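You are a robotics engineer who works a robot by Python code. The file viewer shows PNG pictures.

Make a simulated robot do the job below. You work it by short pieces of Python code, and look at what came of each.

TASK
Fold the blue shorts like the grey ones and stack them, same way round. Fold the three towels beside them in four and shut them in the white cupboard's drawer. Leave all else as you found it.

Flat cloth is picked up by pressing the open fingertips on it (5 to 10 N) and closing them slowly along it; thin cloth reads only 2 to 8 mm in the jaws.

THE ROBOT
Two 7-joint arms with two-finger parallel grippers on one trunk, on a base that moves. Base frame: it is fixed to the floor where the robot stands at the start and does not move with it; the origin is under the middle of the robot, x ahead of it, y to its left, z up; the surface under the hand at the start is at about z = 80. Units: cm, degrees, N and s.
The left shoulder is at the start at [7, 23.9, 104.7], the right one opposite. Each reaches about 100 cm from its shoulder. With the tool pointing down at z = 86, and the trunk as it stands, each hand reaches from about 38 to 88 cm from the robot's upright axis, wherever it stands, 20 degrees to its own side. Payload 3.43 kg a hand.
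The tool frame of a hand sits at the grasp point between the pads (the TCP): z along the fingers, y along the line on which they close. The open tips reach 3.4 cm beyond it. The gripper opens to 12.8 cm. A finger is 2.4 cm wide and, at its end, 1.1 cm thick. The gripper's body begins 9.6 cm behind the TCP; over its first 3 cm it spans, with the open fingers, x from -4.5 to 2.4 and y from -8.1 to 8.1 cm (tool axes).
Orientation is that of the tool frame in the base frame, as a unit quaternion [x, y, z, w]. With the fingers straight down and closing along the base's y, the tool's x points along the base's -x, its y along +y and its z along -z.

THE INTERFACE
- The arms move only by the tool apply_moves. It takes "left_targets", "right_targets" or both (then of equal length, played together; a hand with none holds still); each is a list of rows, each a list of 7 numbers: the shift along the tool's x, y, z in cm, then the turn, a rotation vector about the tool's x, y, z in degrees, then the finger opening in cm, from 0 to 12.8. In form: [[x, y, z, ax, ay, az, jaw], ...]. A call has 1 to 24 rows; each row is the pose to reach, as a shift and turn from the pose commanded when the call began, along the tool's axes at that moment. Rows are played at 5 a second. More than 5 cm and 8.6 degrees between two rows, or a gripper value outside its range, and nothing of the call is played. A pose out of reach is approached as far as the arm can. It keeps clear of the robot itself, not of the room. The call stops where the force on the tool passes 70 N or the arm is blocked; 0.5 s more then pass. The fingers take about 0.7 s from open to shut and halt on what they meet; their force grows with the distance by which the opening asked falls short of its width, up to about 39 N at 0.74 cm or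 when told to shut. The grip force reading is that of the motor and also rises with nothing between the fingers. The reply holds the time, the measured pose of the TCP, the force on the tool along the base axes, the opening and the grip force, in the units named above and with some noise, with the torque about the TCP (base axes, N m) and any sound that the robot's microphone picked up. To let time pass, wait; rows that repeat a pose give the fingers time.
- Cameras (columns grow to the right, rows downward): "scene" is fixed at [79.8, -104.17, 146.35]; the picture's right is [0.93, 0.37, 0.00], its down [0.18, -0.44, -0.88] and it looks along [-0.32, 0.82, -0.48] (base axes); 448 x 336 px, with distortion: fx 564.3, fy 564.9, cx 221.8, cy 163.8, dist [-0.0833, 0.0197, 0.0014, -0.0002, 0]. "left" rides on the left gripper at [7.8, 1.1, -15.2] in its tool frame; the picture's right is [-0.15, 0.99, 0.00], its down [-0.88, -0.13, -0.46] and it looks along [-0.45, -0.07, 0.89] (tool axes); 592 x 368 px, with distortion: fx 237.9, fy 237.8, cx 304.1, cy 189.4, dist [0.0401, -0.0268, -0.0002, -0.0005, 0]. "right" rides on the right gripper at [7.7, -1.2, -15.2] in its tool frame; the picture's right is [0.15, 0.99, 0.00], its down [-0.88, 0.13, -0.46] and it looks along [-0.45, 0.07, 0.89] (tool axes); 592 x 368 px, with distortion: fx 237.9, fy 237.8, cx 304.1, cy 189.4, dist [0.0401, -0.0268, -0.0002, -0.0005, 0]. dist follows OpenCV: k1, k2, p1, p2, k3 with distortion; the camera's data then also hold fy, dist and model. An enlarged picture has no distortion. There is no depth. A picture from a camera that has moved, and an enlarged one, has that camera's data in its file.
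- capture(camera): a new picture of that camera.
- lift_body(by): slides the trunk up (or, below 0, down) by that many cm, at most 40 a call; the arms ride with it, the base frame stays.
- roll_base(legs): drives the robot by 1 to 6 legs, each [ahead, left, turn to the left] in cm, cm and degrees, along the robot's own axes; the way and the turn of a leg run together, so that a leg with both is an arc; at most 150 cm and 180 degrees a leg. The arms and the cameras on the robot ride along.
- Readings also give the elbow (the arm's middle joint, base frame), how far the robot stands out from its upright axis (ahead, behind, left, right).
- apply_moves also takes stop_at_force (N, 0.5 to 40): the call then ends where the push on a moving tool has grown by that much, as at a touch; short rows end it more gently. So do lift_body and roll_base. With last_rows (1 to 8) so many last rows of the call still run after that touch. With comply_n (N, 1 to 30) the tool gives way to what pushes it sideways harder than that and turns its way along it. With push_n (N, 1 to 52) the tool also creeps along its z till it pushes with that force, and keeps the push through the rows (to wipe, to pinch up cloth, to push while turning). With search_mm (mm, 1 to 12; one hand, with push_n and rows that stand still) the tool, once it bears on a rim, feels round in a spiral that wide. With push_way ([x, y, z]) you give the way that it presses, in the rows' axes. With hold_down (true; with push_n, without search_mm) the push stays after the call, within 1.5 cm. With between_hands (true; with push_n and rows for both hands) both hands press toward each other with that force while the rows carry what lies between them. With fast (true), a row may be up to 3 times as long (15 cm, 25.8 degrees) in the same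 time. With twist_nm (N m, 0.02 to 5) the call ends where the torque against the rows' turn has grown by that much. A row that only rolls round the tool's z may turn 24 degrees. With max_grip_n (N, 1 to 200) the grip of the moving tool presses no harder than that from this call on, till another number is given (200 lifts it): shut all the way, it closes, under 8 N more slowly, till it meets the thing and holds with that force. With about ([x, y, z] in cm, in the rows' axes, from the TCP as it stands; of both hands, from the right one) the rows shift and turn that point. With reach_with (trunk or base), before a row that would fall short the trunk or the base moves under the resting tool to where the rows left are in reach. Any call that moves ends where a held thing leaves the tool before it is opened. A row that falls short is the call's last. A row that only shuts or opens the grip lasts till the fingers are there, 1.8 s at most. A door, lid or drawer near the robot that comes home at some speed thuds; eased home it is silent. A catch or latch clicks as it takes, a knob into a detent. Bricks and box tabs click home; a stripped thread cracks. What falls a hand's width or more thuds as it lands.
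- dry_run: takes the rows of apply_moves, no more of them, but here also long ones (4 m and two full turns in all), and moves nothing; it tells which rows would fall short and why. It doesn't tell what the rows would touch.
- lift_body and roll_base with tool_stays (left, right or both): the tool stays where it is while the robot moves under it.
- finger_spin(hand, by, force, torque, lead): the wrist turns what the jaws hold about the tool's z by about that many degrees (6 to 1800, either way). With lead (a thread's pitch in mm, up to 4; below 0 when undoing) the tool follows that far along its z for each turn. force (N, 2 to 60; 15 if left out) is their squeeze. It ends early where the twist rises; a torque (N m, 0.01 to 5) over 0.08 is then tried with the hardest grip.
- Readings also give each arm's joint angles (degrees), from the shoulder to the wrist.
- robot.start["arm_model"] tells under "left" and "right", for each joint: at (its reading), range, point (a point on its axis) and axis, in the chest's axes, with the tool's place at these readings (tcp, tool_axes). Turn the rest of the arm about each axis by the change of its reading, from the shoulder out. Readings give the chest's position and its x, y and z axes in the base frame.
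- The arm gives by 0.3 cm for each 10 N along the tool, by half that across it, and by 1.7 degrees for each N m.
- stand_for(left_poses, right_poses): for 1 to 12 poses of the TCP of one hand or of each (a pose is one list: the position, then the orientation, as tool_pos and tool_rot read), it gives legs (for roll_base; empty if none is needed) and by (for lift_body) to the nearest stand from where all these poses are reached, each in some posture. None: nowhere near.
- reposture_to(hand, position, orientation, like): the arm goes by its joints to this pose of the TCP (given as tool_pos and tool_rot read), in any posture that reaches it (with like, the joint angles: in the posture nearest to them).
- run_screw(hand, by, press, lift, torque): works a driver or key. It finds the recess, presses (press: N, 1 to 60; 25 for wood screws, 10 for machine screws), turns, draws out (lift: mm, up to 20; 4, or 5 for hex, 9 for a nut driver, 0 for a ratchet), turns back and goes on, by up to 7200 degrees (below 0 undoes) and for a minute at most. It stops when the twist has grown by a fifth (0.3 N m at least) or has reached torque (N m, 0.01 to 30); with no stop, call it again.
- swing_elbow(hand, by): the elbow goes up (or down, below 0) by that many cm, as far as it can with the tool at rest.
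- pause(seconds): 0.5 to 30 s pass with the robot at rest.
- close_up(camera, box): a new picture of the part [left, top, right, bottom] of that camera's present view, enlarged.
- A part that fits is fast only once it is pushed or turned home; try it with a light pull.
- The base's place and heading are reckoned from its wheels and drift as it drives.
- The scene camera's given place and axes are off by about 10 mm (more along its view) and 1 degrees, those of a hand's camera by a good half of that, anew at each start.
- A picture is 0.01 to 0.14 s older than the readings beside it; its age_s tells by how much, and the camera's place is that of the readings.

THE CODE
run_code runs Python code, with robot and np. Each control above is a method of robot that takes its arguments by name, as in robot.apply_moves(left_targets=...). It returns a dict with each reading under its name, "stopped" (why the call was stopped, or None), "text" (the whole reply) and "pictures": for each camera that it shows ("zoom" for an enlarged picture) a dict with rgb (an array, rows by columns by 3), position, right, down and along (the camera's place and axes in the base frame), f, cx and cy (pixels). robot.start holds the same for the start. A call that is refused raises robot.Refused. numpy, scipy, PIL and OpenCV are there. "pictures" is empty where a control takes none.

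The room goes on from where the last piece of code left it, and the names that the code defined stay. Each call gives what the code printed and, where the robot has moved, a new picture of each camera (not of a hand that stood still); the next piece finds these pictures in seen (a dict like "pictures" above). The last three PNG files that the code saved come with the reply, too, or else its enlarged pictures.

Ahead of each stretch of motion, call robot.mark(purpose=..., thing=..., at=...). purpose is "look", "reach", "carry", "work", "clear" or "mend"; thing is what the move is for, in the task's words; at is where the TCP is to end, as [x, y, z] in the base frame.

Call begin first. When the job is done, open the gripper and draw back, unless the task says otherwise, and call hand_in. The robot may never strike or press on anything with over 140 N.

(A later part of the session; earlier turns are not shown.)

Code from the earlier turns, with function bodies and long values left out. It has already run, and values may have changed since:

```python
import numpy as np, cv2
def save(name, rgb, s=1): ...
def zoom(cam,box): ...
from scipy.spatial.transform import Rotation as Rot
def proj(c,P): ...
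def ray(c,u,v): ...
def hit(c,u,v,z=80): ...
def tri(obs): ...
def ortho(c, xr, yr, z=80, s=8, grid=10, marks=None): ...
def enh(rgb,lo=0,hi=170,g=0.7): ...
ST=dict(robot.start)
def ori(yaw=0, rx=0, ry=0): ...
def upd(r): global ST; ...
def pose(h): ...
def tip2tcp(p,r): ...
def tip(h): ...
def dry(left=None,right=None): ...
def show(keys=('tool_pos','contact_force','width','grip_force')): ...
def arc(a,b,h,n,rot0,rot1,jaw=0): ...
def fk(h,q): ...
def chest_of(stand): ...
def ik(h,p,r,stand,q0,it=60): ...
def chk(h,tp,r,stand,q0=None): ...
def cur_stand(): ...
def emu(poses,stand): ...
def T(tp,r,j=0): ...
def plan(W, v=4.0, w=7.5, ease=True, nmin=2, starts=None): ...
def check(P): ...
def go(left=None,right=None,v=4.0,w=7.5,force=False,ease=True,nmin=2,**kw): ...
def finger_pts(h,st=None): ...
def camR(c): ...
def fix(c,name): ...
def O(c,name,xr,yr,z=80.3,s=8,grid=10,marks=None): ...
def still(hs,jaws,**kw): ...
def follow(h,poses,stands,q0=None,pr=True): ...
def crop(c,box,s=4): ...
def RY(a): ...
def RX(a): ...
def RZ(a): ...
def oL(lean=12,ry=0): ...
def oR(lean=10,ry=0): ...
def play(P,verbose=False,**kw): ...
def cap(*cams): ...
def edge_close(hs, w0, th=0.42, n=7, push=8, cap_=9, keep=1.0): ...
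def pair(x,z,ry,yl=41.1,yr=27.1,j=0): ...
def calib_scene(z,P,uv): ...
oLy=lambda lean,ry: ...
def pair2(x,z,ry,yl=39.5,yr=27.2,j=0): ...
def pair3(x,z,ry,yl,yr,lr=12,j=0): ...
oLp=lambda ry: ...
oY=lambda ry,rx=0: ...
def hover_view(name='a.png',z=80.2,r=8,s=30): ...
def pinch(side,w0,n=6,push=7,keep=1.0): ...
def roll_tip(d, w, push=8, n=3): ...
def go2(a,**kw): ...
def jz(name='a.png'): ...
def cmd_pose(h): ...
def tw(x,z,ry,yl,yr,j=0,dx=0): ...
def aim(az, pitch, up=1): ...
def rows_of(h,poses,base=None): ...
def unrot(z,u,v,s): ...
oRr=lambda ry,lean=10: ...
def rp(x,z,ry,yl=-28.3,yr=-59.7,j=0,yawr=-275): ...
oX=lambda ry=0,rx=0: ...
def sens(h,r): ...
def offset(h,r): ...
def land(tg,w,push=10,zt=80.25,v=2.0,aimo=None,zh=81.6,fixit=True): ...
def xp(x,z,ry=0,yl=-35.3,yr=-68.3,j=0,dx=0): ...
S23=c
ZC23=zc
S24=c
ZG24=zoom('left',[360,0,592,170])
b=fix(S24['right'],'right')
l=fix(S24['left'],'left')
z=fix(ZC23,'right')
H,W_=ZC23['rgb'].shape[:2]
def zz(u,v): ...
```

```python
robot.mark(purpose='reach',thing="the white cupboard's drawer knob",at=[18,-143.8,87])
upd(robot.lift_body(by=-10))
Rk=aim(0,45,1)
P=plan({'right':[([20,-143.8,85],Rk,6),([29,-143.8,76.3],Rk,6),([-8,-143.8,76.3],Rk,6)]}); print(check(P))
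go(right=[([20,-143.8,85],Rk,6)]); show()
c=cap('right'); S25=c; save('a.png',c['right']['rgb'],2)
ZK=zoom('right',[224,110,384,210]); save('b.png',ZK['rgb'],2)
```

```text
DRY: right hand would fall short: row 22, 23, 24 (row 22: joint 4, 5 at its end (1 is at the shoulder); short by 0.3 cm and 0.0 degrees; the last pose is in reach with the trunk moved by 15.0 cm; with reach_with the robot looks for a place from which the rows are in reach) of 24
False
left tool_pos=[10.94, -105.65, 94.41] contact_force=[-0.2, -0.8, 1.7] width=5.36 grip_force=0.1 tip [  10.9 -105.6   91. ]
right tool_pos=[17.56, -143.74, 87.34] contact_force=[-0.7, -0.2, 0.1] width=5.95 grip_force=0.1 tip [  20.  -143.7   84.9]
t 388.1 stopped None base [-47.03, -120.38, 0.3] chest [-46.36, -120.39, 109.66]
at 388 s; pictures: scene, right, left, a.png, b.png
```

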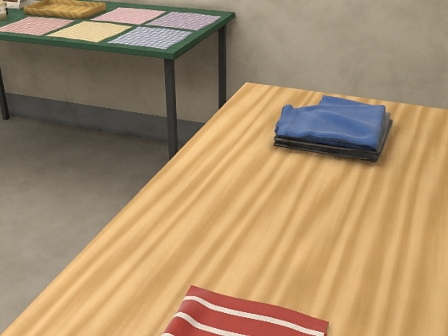

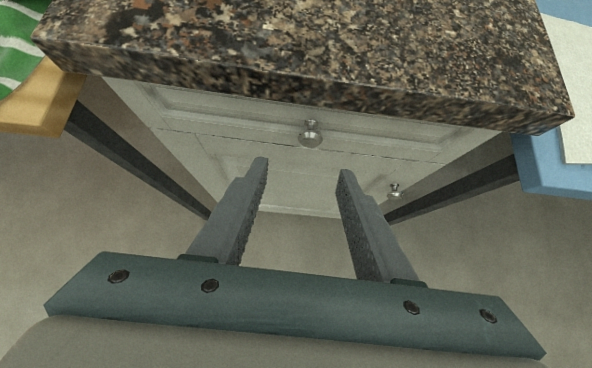

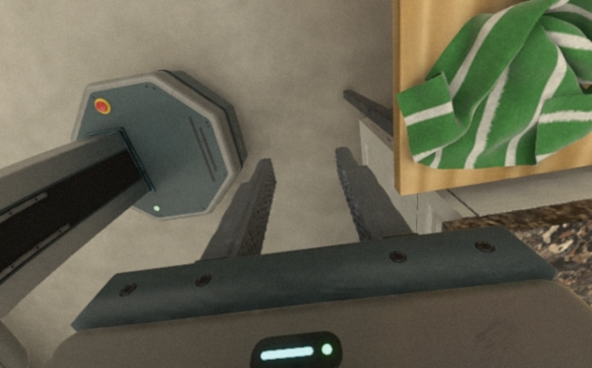

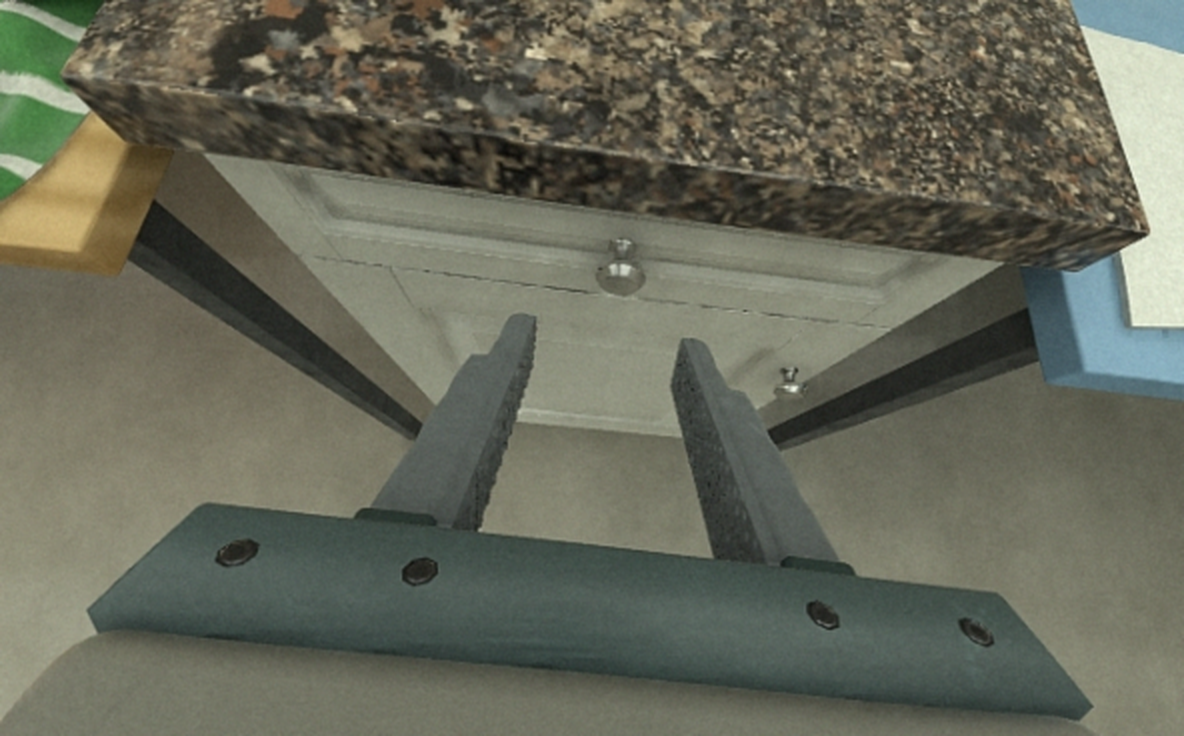

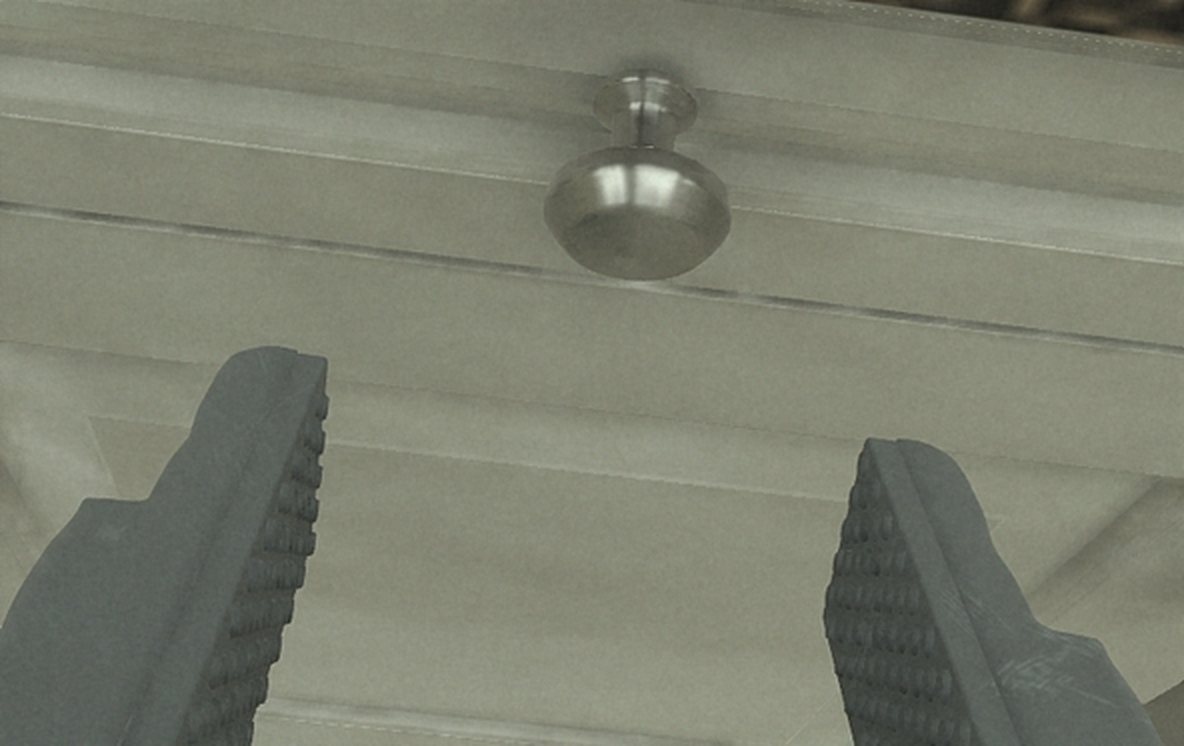

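```python
k=fix(ZK,'right'); b=fix(S25['right'],'right')
print('head',tri([(z,*zz(735,375)),(k,638/2,212/2)]))
print('base',tri([(z,*zz(698,374)),(k,645/2,102/2)]))
print('near top corner',tri([(l,838/2,400/2),(b,62/2,75/2)]),tri([(z,*zz(645,363)),(b,62/2,75/2)]))
print('far top corner',tri([(fix(S24['right'],'right'),770/2,303/2),(b,1148/2,235/2)]))
def hitx(c,u,v,x):
    d=ray(c,u,v); o=np.array(c['position']); return o+d*(x-o[0])/d[0]
print(hitx(b,303/2,256/2,30),hitx(b,892/2,328/2,30),hitx(b,203/2,153/2,30))
print(hit(b,62/2,75/2,87.3),hit(b,1148/2,235/2,87.3))
print('head dia',186/2/k['f']*np.linalg.norm(np.array([28,-143.8,76.3])-k['position']))
```

```text
head (array([  28.50731756, -144.5437279 ,   76.1301195 ]), [0.26, 0.26])
base (array([  30.85342474, -144.45023047,   76.09806202]), [0.17, 0.17])
near top corner (array([  27.84776051, -119.9630305 ,   86.22117185]), [0.36, 0.36]) (array([  27.60060506, -120.63462695,   86.75217933]), [0.18, 0.18])
far top corner (array([  39.00345513, -184.32155949,   76.52059603]), [0.07, 0.07])
[  30.         -121.54704847   70.03175188] [  30.         -165.52601445   72.62432103] [  30.         -121.15819644   80.07468476]
[  27.33872376 -121.2255173    87.3       ] [  28.48339857 -167.51937572   87.3       ]
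head dia 3.2649677291177137
at 388 s; pictures: none, as the robot has not moved
```

```python
robot.mark(purpose='reach',thing="the white cupboard's drawer knob",at=list(tip2tcp([29.15,-144.5,75.4],Rk)))
r=go(right=[([26,-144.5,78.6],Rk,6),([29.15,-144.5,75.4],Rk,5)],v=3); show()
r=still(['right'],[3.5,2.0,0,0]); show()
if 2.3<ST['right_width']<3.6:
    robot.mark(purpose='work',thing="the white cupboard's drawer",at=list(tip2tcp([4,-145,75.4],Rk)))
    t0=tip('right'); Rn=pose('right')[1]
    r=go(right=[(t0+np.array([-25,-0.5,0]),Rn,0)],v=2.0,comply_n=8); print(r['text'])
show()
c=cap('right','left'); S26=c; save('a.png',c['right']['rgb'],2); save('b.png',c['left']['rgb'],2)
```

```text
left tool_pos=[10.94, -105.64, 94.4] contact_force=[-0.1, -0.6, 1.7] width=5.36 grip_force=0.0 tip [  10.9 -105.6   91. ]
right tool_pos=[26.78, -144.5, 77.89] contact_force=[-1.1, -0.1, -0.1] width=4.97 grip_force=0.0 tip [  29.2 -144.5   75.5]
t 390.7 stopped None base [-47.03, -120.38, 0.3] chest [-46.33, -120.39, 109.94]
['left_mean force: [-0.08, -0.76, 1.65]', 'right_mean force: [-0.92, -3.41, 0.67]']
left tool_pos=[10.94, -105.71, 94.41] contact_force=[0.1, -0.6, 1.7] width=5.36 grip_force=0.0 tip [  10.9 -105.7   91. ]
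right tool_pos=[26.8, -144.72, 77.9] contact_force=[-1.3, -5.0, 1.3] width=3.43 grip_force=39.0 tip [  29.2 -144.7   75.5]
t 391.8 stopped None base [-47.03, -120.38, 0.3] chest [-46.34, -120.45, 109.94]
DRY: right hand would fall short: row 13, 14, 15 (row 13: joint 4, 5 at its end (1 is at the shoulder); short by 0.7 cm and 0.0 degrees; the last pose is in reach with the trunk moved by 5.0 cm; with reach_with the robot looks for a place from which the rows are in reach) of 15
Traceback (most recent call last):
  File "code138", line 7, in <module>
    r=go(right=[(t0+np.array([-25,-0.5,0]),Rn,0)],v=2.0,comply_n=8); print(r['text'])
  File "code10", line 52, in go
    if not check(P) and not force: raise RuntimeError('not in reach')
                                   ^^^^^^^^^^^^^^^^^^^^^^^^^^^^^^^^^^
RuntimeError: not in reach
at 392 s; pictures: scene, right
```

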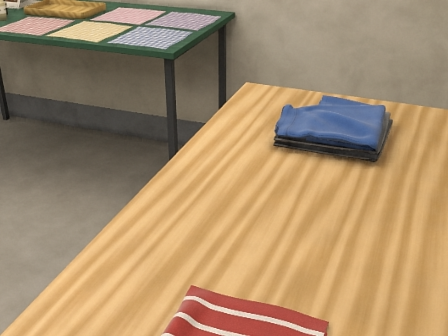

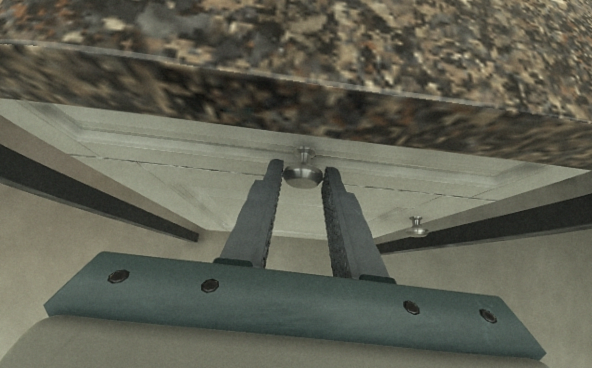

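```python
robot.mark(purpose='work',thing="the white cupboard's drawer",at=list(tip2tcp([11,-145,75.5],Rk)))
t0=tip('right'); Rn=pose('right')[1]
r=go(right=[(t0+np.array([-18,-0.45,0]),Rn,0)],v=2.0,comply_n=8); print([l for l in r['text'].split('\n') if 'sound' in l.lower() or 'heard' in l.lower()])
show(); print(tip('right')-t0, ST['right_joint angles'])
c=cap('right','left'); S26=c; save('a.png',c['right']['rgb'],2); save('b.png',c['left']['rgb'],2)
```

```text
[]
left tool_pos=[10.95, -105.71, 94.41] contact_force=[0.3, -1.0, 1.1] width=5.36 grip_force=0.0 tip [  10.9 -105.7   91. ]
right tool_pos=[8.92, -145.3, 77.94] contact_force=[3.4, -5.6, -0.3] width=3.43 grip_force=39.2 tip [  11.3 -145.3   75.6]
t 394.5 stopped None base [-47.03, -120.38, 0.3] chest [-46.35, -120.47, 109.94]
[-17.86492889  -0.58366714   0.05528142] [73.1, 55.9, -101.1, 137.5, -161.7, 80.2, 93.4]
at 395 s; pictures: scene, right, a.png, b.png
```

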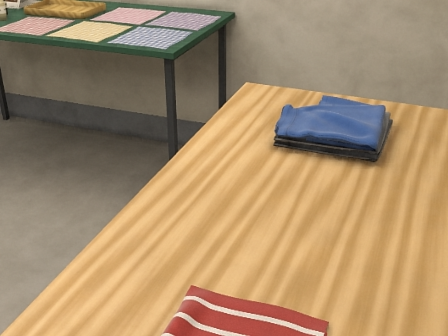

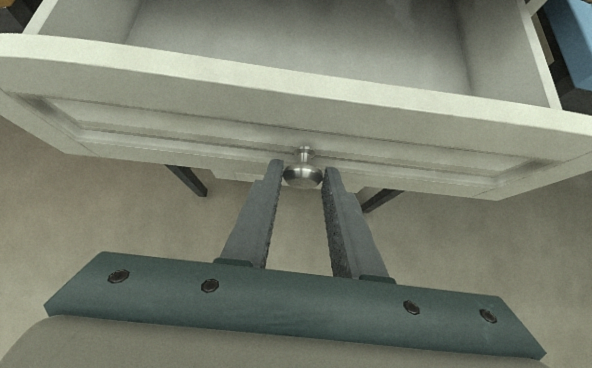

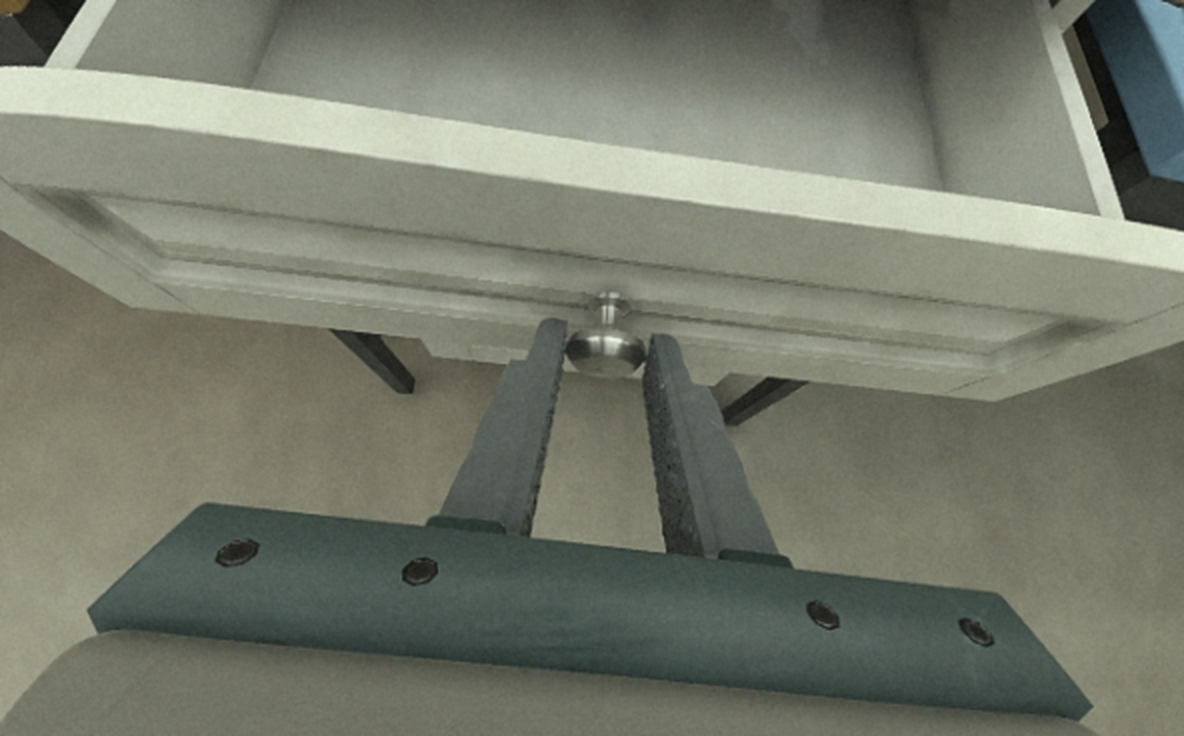

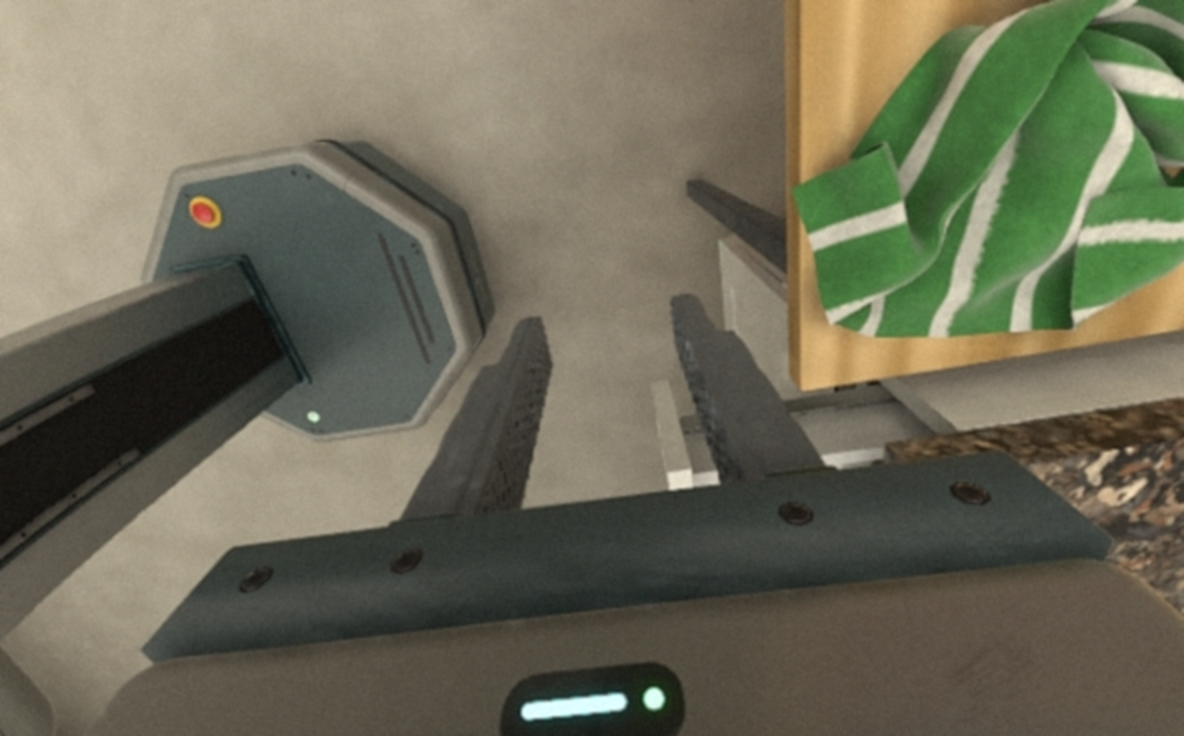

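```python
robot.mark(purpose='work',thing="the white cupboard's drawer",at=list(tip2tcp([-10,-146,75.5],Rk)))
r=upd(robot.roll_base(legs=[[-21,-0.65,0]],stop_at_force=12)); print([l for l in r['text'].split('\n') if l.split(':')[0] not in robot.start])
show(); print(tip('right')-t0)
c=cap('right','left'); S27=c; save('a.png',c['right']['rgb'],2); save('b.png',c['left']['rgb'],2)
```

```text
[]
left tool_pos=[-9.9, -106.19, 94.42] contact_force=[0.2, -0.9, 1.3] width=5.36 grip_force=0.0 tip [  -9.9 -106.2   91. ]
right tool_pos=[-11.92, -145.72, 77.96] contact_force=[2.9, -3.5, 0.0] width=3.43 grip_force=38.9 tip [  -9.5 -145.7   75.6]
t 399.1 stopped None base [-67.57, -120.65, 0.7] chest [-67.21, -121.01, 109.94]
[-38.70492889  -0.97695974   0.07526101]
at 399 s; pictures: scene, right, left, a.png, b.png
```

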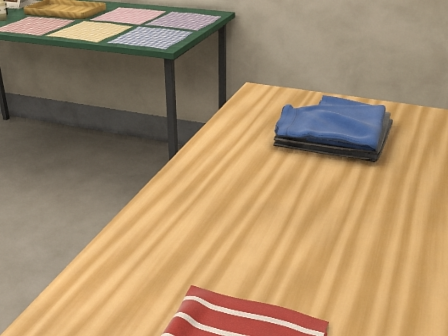

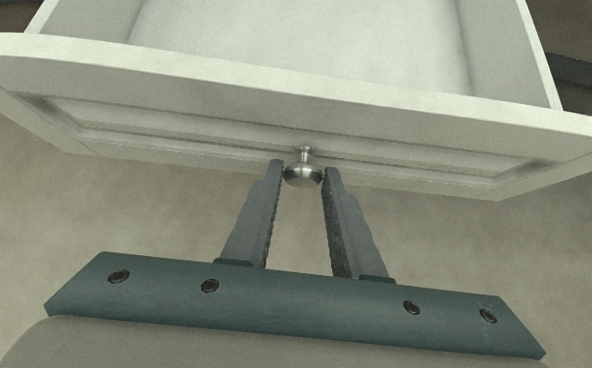

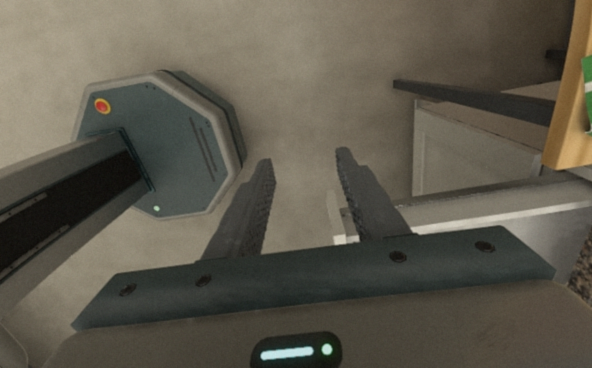

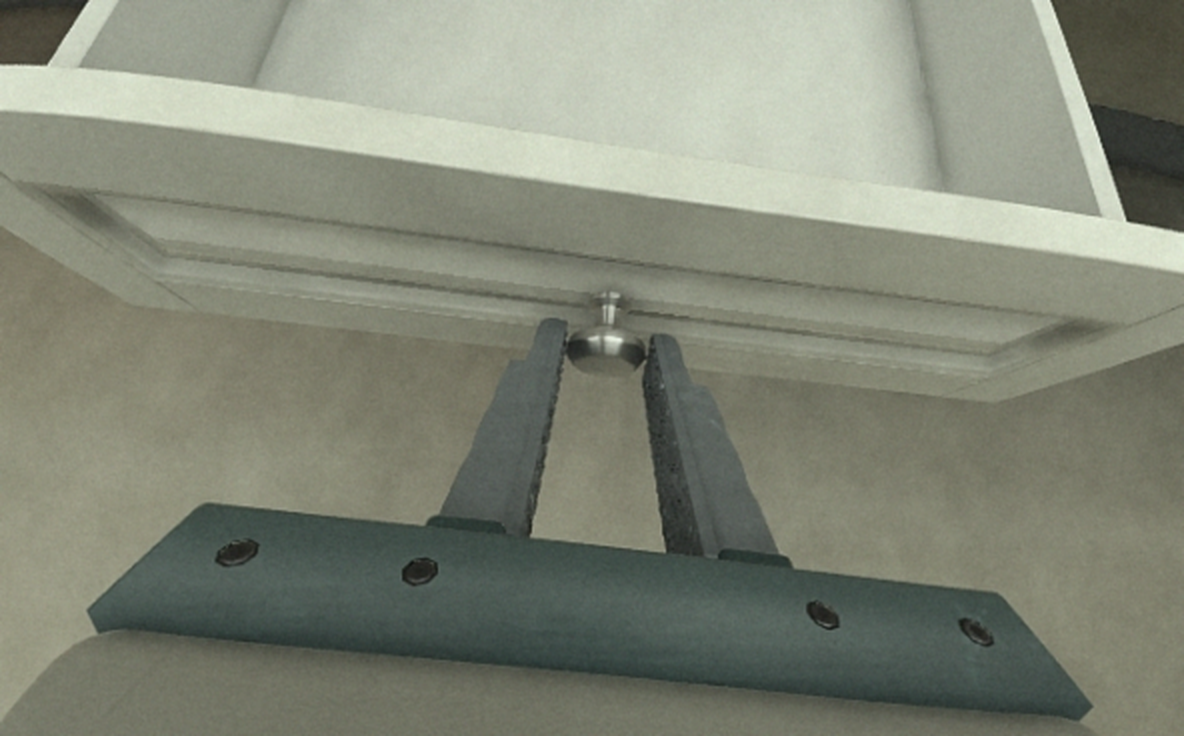

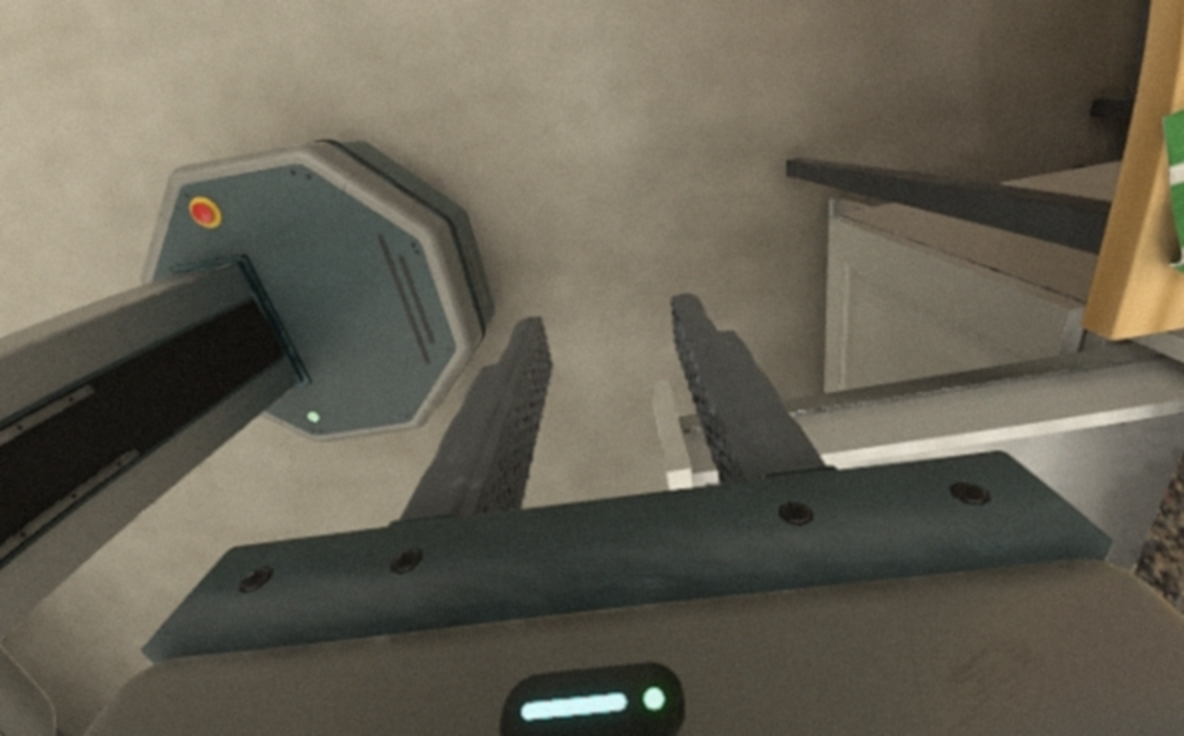

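```python
def o180(ry=0,rx=0): return ori(-180,rx,ry)
bx,by=ST['robot x, y, heading'][:2]
WR=[([-12.3,-145.7,79.5],aim(0,52,1),6),([-12,-144,89],aim(0,68,1),5.5),([-6,-140,100],o180(-5),5.5)]
P=plan({'right':WR}); print(len(P['right']),check(P))
# pinch poses relative to the robot
def rel(x,y,z,stand): return [x-stand[0]+bx,y-stand[1]+by,z]
st=(-8,-52)
def pairrot(a,c,z,half=11.2,st=st,ryl=0):
    d=np.array([np.cos(np.radians(a)),np.sin(np.radians(a))])*half
    return (rel(c[0]+d[0],c[1]+d[1],z,st),ori(-180+a),0),(rel(c[0]-d[0],c[1]-d[1],z,st),ori(-180+a),0)
WL2=[(tip('left')+[0,0,2],pose('left')[1],5.5),(tip('left')+[2,0,5],ori(-110),5.5),(tip('left')+[6,0,9],ori(-130),5.5)]
seq=[((rel(69,-51,96,st),o180(6),5.5),(rel(46.8,-51,96,st),o180(),5.5)),((rel(69,-51,80,st),o180(6),5.5),(rel(46.8,-51,80,st),o180(),5.5)),pairrot(0,(58,-51),102),pairrot(45,(56,-51),103),pairrot(90,(54,-51),103),pairrot(90,(66,-51),89),pairrot(90,(48,-51),72)]
P=plan({'left':WL2+[s[0] for s in seq],'right':WR+[s[1] for s in seq]}); print(len(P['right']),check(P))
```

```text
9 True
DRY: left hand would fall short: row 8 (row 8: the arm is stretched; short by 0.9 cm and 3.0 degrees; another posture of the arm reaches the last pose; with reach_with the robot looks for a place from which the rows are in reach)
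right hand would fall short: row 8 (row 8: the arm would meet the other arm; short by 0.5 cm and 0.0 degrees; another posture of the arm reaches the last pose; with reach_with the robot looks for a place from which the rows are in reach) of 24
58 False
at 399 s; pictures: scene
```

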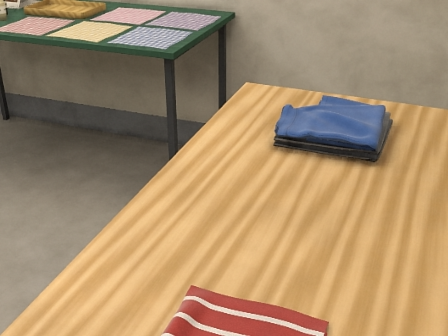

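```python
def pr(a,c,z,half=11.2,ry=0,j=0):
    d=np.array([np.cos(np.radians(a)),np.sin(np.radians(a))])*half
    return ([c[0]+d[0],c[1]+d[1],z],ori(-180+a,0,ry),j),([c[0]-d[0],c[1]-d[1],z],ori(-180+a,0,ry),j)
seq=[(([69,-51,98],o180(6),5.5),([46.8,-51,98],o180(),5.5)),(([69,-51,80],o180(6),5.5),([46.8,-51,80],o180(),5.5)),pr(0,(58,-51),102),pr(35,(56,-51),103),pr(70,(54,-51),103)]
for st in [(-1,-55,0,110),(-1,-35,-18,110),(-2,-40,-15,110),(0,-28,-25,110)]:
    Ls=emu([s[0] for s in seq],st); Rs=emu([s[1] for s in seq],st)
    P=plan({'left':WL2+Ls,'right':WR+Rs}); print(st,len(P['right']),check(P),np.round(Ls[0][0]),np.round(Rs[0][0]))
```

```text
(-1, -55, 0, 110) 42 True [   2. -116.   98.] [ -20. -116.   98.]
(-1, -35, -18, 110) 41 True [   4. -113.   98.] [ -17. -121.   98.]
(-2, -40, -15, 110) 42 True [   4. -112.   98.] [ -18. -118.   98.]
(0, -28, -25, 110) 41 True [   5. -112.   98.] [ -15. -121.   98.]
at 399 s; pictures: scene
```

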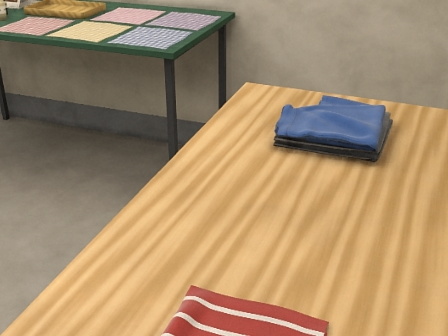

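```python
robot.mark(purpose='clear',thing="the white cupboard's drawer knob",at=[-6,-140,103])
still(['right'],[5.0,6.0])
WL3=[(tip('left')+[0,0,2],pose('left')[1],5.5),(tip('left')+[3,0,5],ori(-110),5.5),(tip('left')+[8,-2,8],ori(-135),5.5)]
WR=[([-12.3,-145.7,79.5],aim(0,52,1),6),([-12,-144,89],aim(0,62,1),5.5),([-10,-138,99],o180(-20),5.5)]
go(left=WL3,right=WR); show()
c=cap('right','left'); S28=c; save('a.png',c['right']['rgb'],2); save('b.png',c['left']['rgb'],2)
```

```text
['left_mean force: [0.3, -0.71, 1.03]', 'right_mean force: [-1.28, -0.59, 0.13]']
left tool_pos=[-1.93, -108.17, 102.41] contact_force=[-0.1, -0.2, 0.5] width=5.36 grip_force=0.1 tip [  -1.9 -108.2   99. ]
right tool_pos=[-11.31, -137.87, 102.21] contact_force=[-1.2, 0.0, -0.6] width=5.72 grip_force=0.1 tip [ -10.1 -137.9   99. ]
t 403.2 stopped None base [-67.56, -120.65, 0.7] chest [-67.12, -120.94, 109.94]
at 403 s; pictures: scene, right, left, a.png, b.png
```

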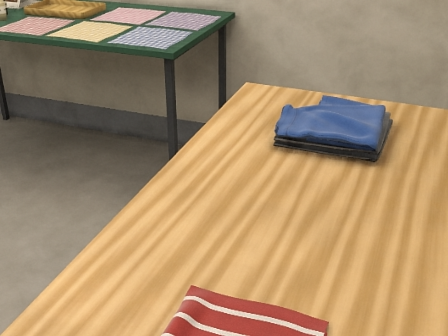

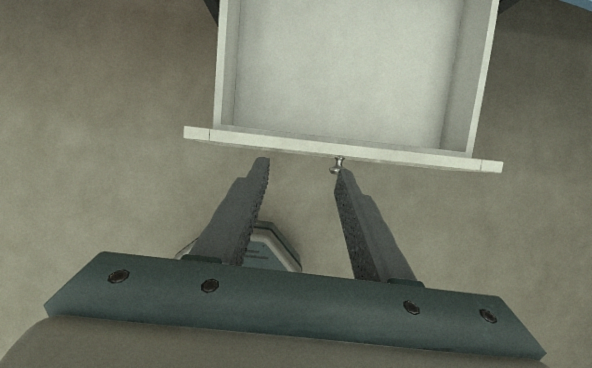

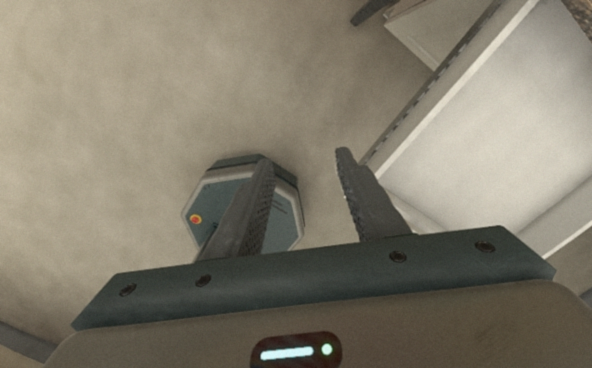

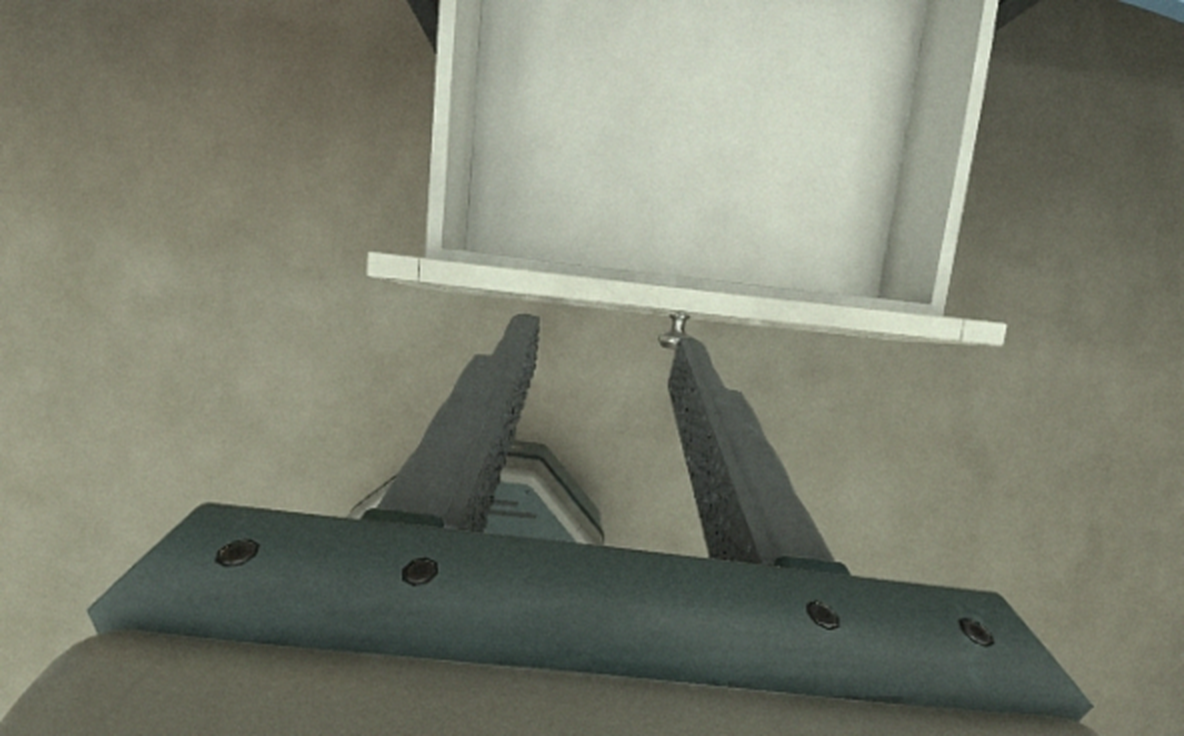

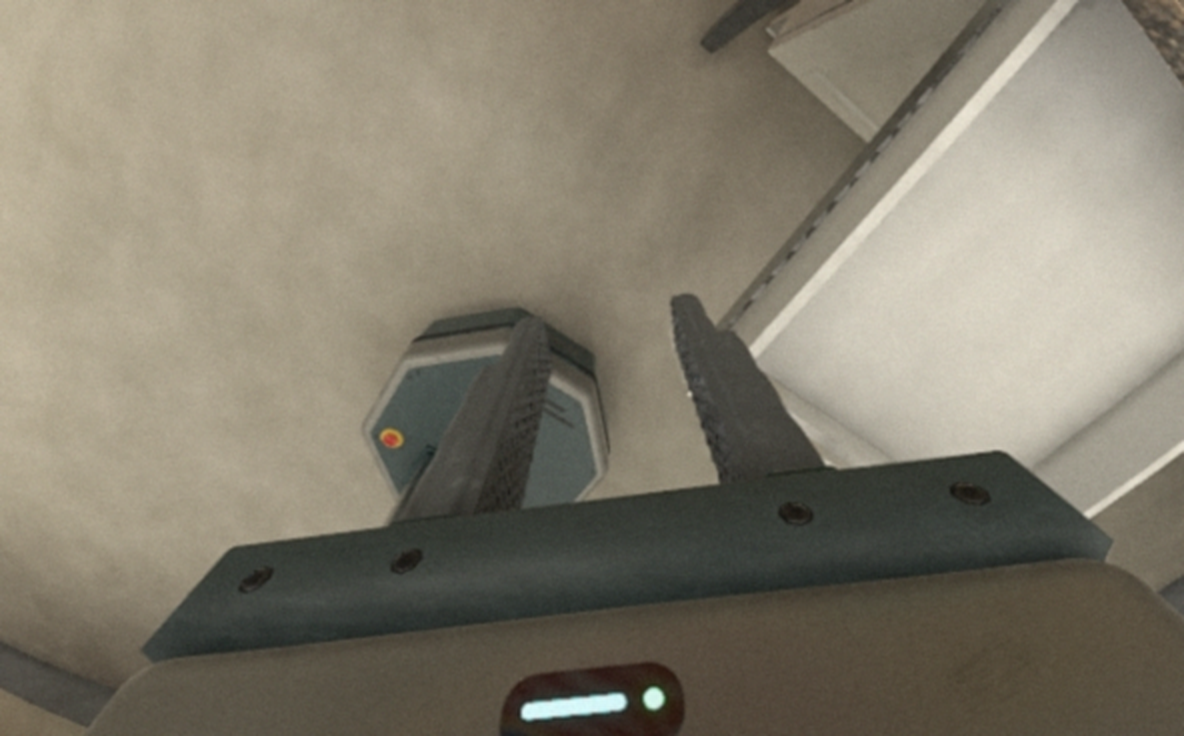

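```python
a=fix(S28['right'],'right'); b=fix(S27['right'],'right'); l8=fix(S28['left'],'left'); l7=fix(S27['left'],'left')
print('front top-left inner corner',tri([(a,368/2,253/2),(l7,690/2,470/2)]),tri([(a,367/2,275/2),(l7,667/2,472/2)]))
def planeline(c,p,q):
    n=np.cross(ray(c,p[0]/2,p[1]/2),ray(c,q[0]/2,q[1]/2)); return n/np.linalg.norm(n),np.array(c['position'])
def inter(obs,x):
    A=[[1,0,0]];B=[x]
    for c,p,q in obs:
        n,o=planeline(c,p,q); A.append(n); B.append(n@o)
    return np.linalg.lstsq(np.array(A,float),np.array(B),rcond=None)[0].round(2)
for x in(0,10):
  print('right floor edge',inter([(a,(881,295),(925,0)),(b,(945,190),(912,0)),(l8,(1035,467),(1184,352))],x))
  print('left floor edge',inter([(a,(467,250),(481,0)),(b,(252,88),(291,0))],x))
  print('left rim inner',inter([(a,(443,248),(456,0)),(l8,(757,358),(1080,0))],x))
  print('right rim inner',inter([(a,(932,303),(983,0)),(l8,(1082,513),(1184,440))],x))
print(hit(a,368/2,253/2,82.5),hit(a,1007/2,324/2,82.5),hit(a,467/2,250/2,70),hit(a,881/2,295/2,70))
```

```text
front top-left inner corner (array([  -6.20876677, -120.87812462,   82.30081271]), [0.03, 0.03]) (array([  -7.81216111, -120.89085498,   82.22192779]), [0.02, 0.02])
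right floor edge [   0.   -166.37   70.94]
left floor edge [   0.   -125.08   71.91]
left rim inner [   0.   -124.87   78.82]
right rim inner [   0.   -166.46   78.21]
right floor edge [  10.   -165.72   71.21]
left floor edge [  10.   -124.61   71.63]
left rim inner [  10.   -124.47   78.78]
right rim inner [  10.   -166.01   78.27]
[  -6.25054734 -120.96571669   82.5       ] [  -4.63102003 -169.80912404   82.5       ] [  -3.63091171 -124.76775013   70.        ] [  -2.06481686 -167.09059447   70.        ]
at 403 s; pictures: none, as the robot has not moved
```

```python
st=(-1,-55,0,110)
robot.mark(purpose='reach',thing='red towel (middle of its two long edges)',at=[69,-51,99])
go(left=emu([([67,-51,96],o180(0),5.5)],st),right=emu([([45,-51,96],o180(0),5.5)],st))
def drive_to(x,y,hd,**kw):
    bx,by,h=ST['robot x, y, heading']; d=Rot.from_euler('z',-h,degrees=True).apply([x-bx,y-by,0]); th=hd-h
    # arc compensation: a leg with a turn runs along an arc
    if abs(th)>1e-3:
        t=np.radians(th); M=np.array([[np.sin(t),-(1-np.cos(t))],[1-np.cos(t),np.sin(t)]])/t; d=np.linalg.solve(M,d[:2])
    return upd(robot.roll_base(legs=[[float(d[0]),float(d[1]),float(th)]],**kw))
r=drive_to(-1.5,-55,0); show()
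c=cap(); S29=c
save('a.png',np.hstack([O(c['left'],'left',(38,80),(-75,-28),z=80.25,s=14,grid=5),O(c['right'],'right',(38,80),(-75,-28),z=80.25,s=14,grid=5)]))
save('b.png',c['scene']['rgb'],2)
```

```text
left tool_pos=[65.85, -51.04, 99.48] contact_force=[-0.2, -0.4, 0.7] width=5.36 grip_force=0.1 tip [ 65.9 -51.1  96.1]
right tool_pos=[43.79, -51.41, 99.41] contact_force=[-0.4, 0.4, -0.2] width=5.72 grip_force=0.1 tip [ 43.8 -51.4  96. ]
t 411.2 stopped None base [-1.98, -56.31, 0.4] chest [-1.61, -56.03, 109.99]
at 411 s; pictures: scene, right, left, a.png, b.png
```

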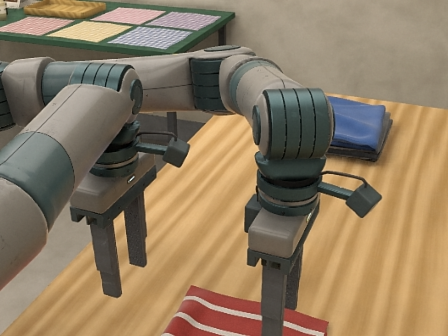

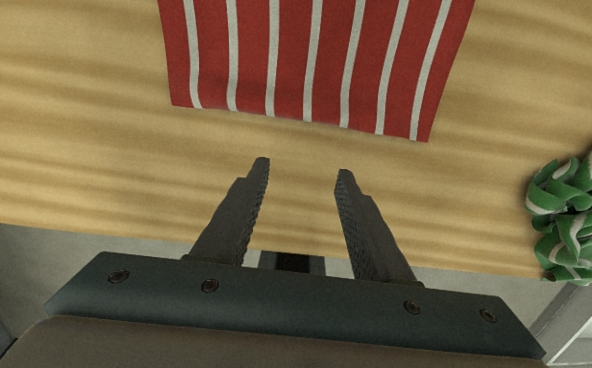

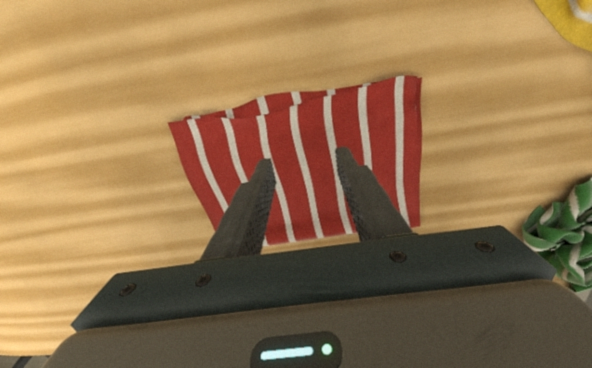

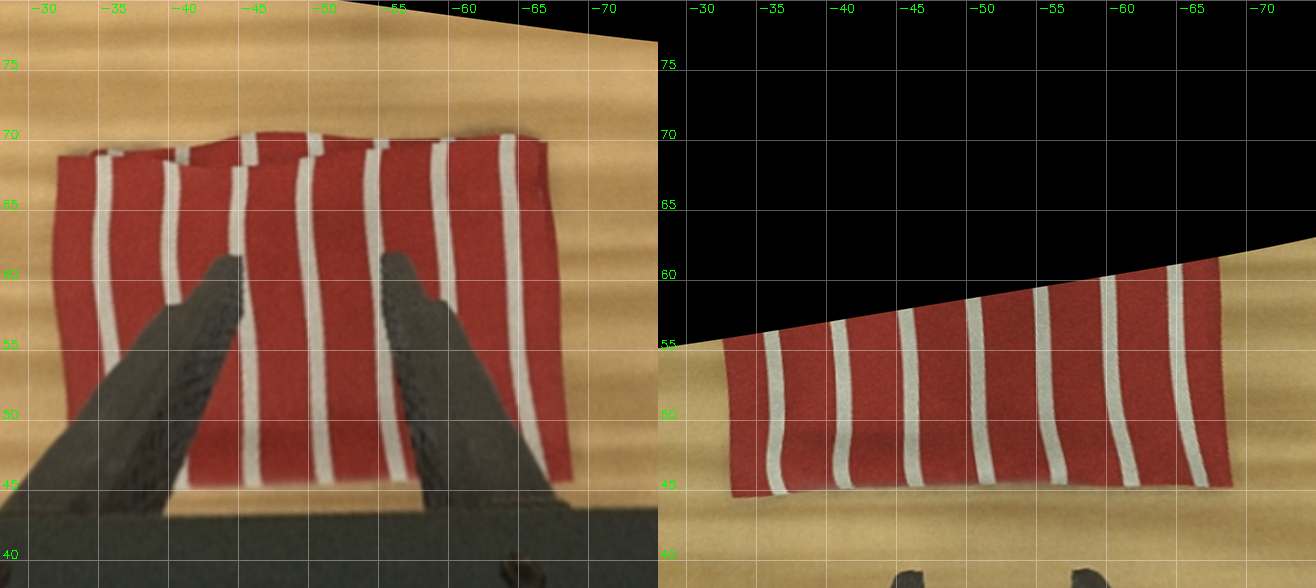

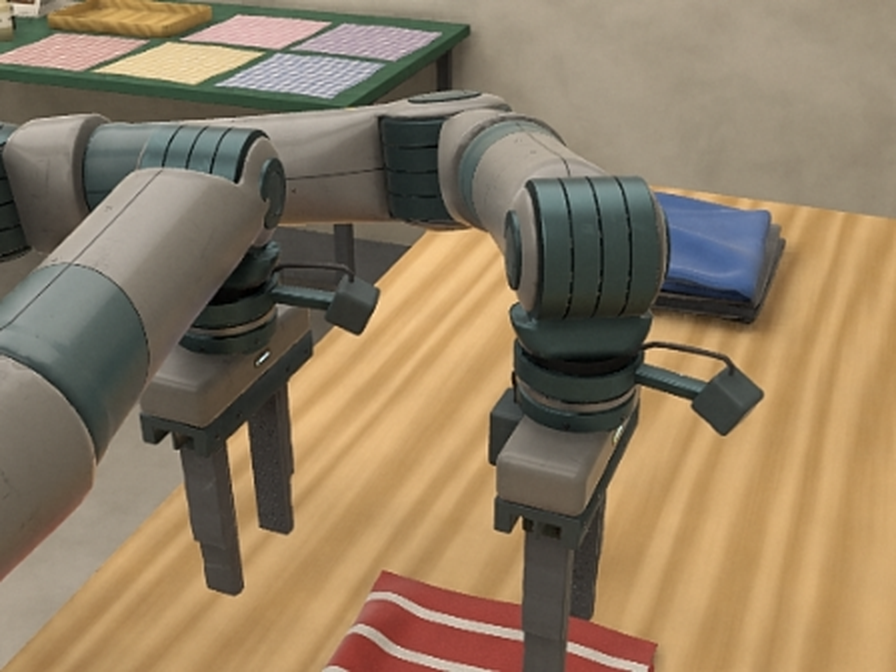

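```python
robot.mark(purpose='reach',thing='red towel (middle of its two long edges)',at=[68.7,-49.9,83.6])
Rl=ori(-177,0,6); Rr=ori(-177,0,0)
land({'left':((68.7,-49.9),Rl),'right':((46.5,-51.1),Rr)},5.5,zt={'left':80.3,'right':80.25},v=3.0,zh=82.0)
show(); jz('a.png')
```

```text
['left_mean force: [0.71, -0.45, 0.9]', 'right_mean force: [-0.87, 0.26, -0.32]']
['left_mean force: [0.48, -1.06, 8.82]', 'right_mean force: [-1.18, -0.22, 6.72]']
left F 7.9 offset -0.1 of 3.1 tip [ 68.74 -49.91  80.31] slope -0.15
right F 7.0 offset 0.9 of 3.1 tip [ 46.53 -51.13  80.12] slope 0.24
left tool_pos=[69.08, -49.9, 83.69] contact_force=[0.3, -1.0, 10.2] width=5.36 grip_force=0.1 tip [ 68.7 -49.9  80.3]
right tool_pos=[46.5, -51.12, 83.52] contact_force=[-1.4, -0.5, 10.2] width=5.41 grip_force=0.1 tip [ 46.5 -51.1  80.1]
t 415.4 stopped None base [-1.97, -56.3, 0.4] chest [-1.7, -56.03, 109.95]
at 415 s; pictures: scene, right, left, a.png
```

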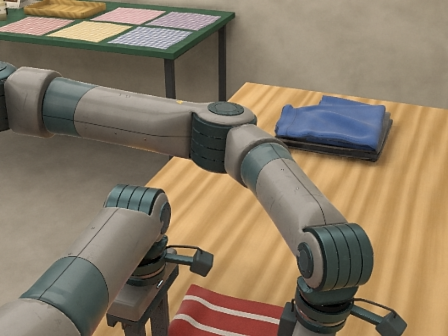

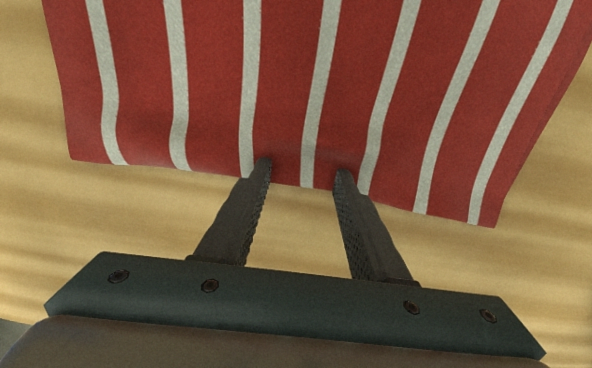

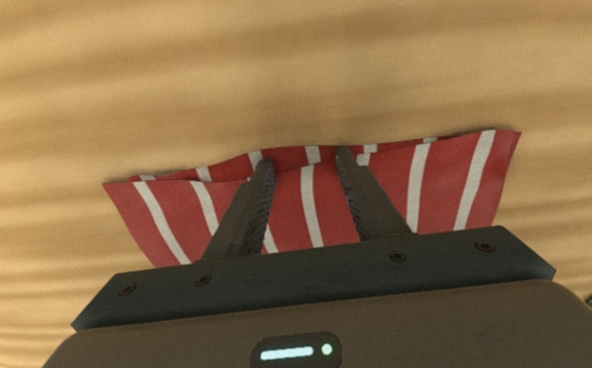

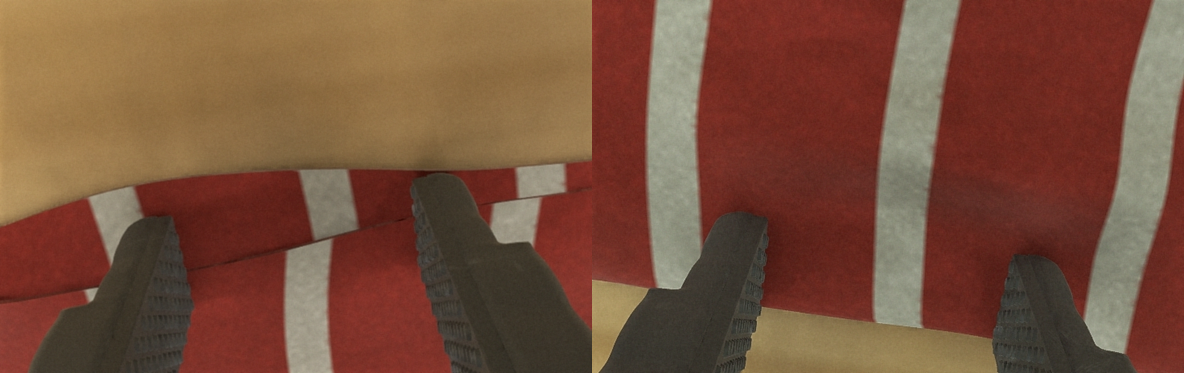

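```python
robot.mark(purpose='work',thing='red towel (pinch for the second fold)',at=[68.7,-49.9,83.6])
pinch({'left':0,'right':0},5.4,n=10,push=10); show(); jz('a.png')
```

```text
left tool_pos=[69.0, -49.93, 83.69] contact_force=[-0.8, -0.5, 11.0] width=0.52 grip_force=4.9 tip [ 68.7 -49.9  80.3]
right tool_pos=[46.52, -51.16, 83.52] contact_force=[0.4, -1.5, 9.0] width=0.83 grip_force=33.1 tip [ 46.6 -51.2  80.1]
t 418.1 stopped None base [-1.97, -56.31, 0.4] chest [-1.72, -56.05, 109.94]
at 419 s; pictures: scene, right, left, a.png
```

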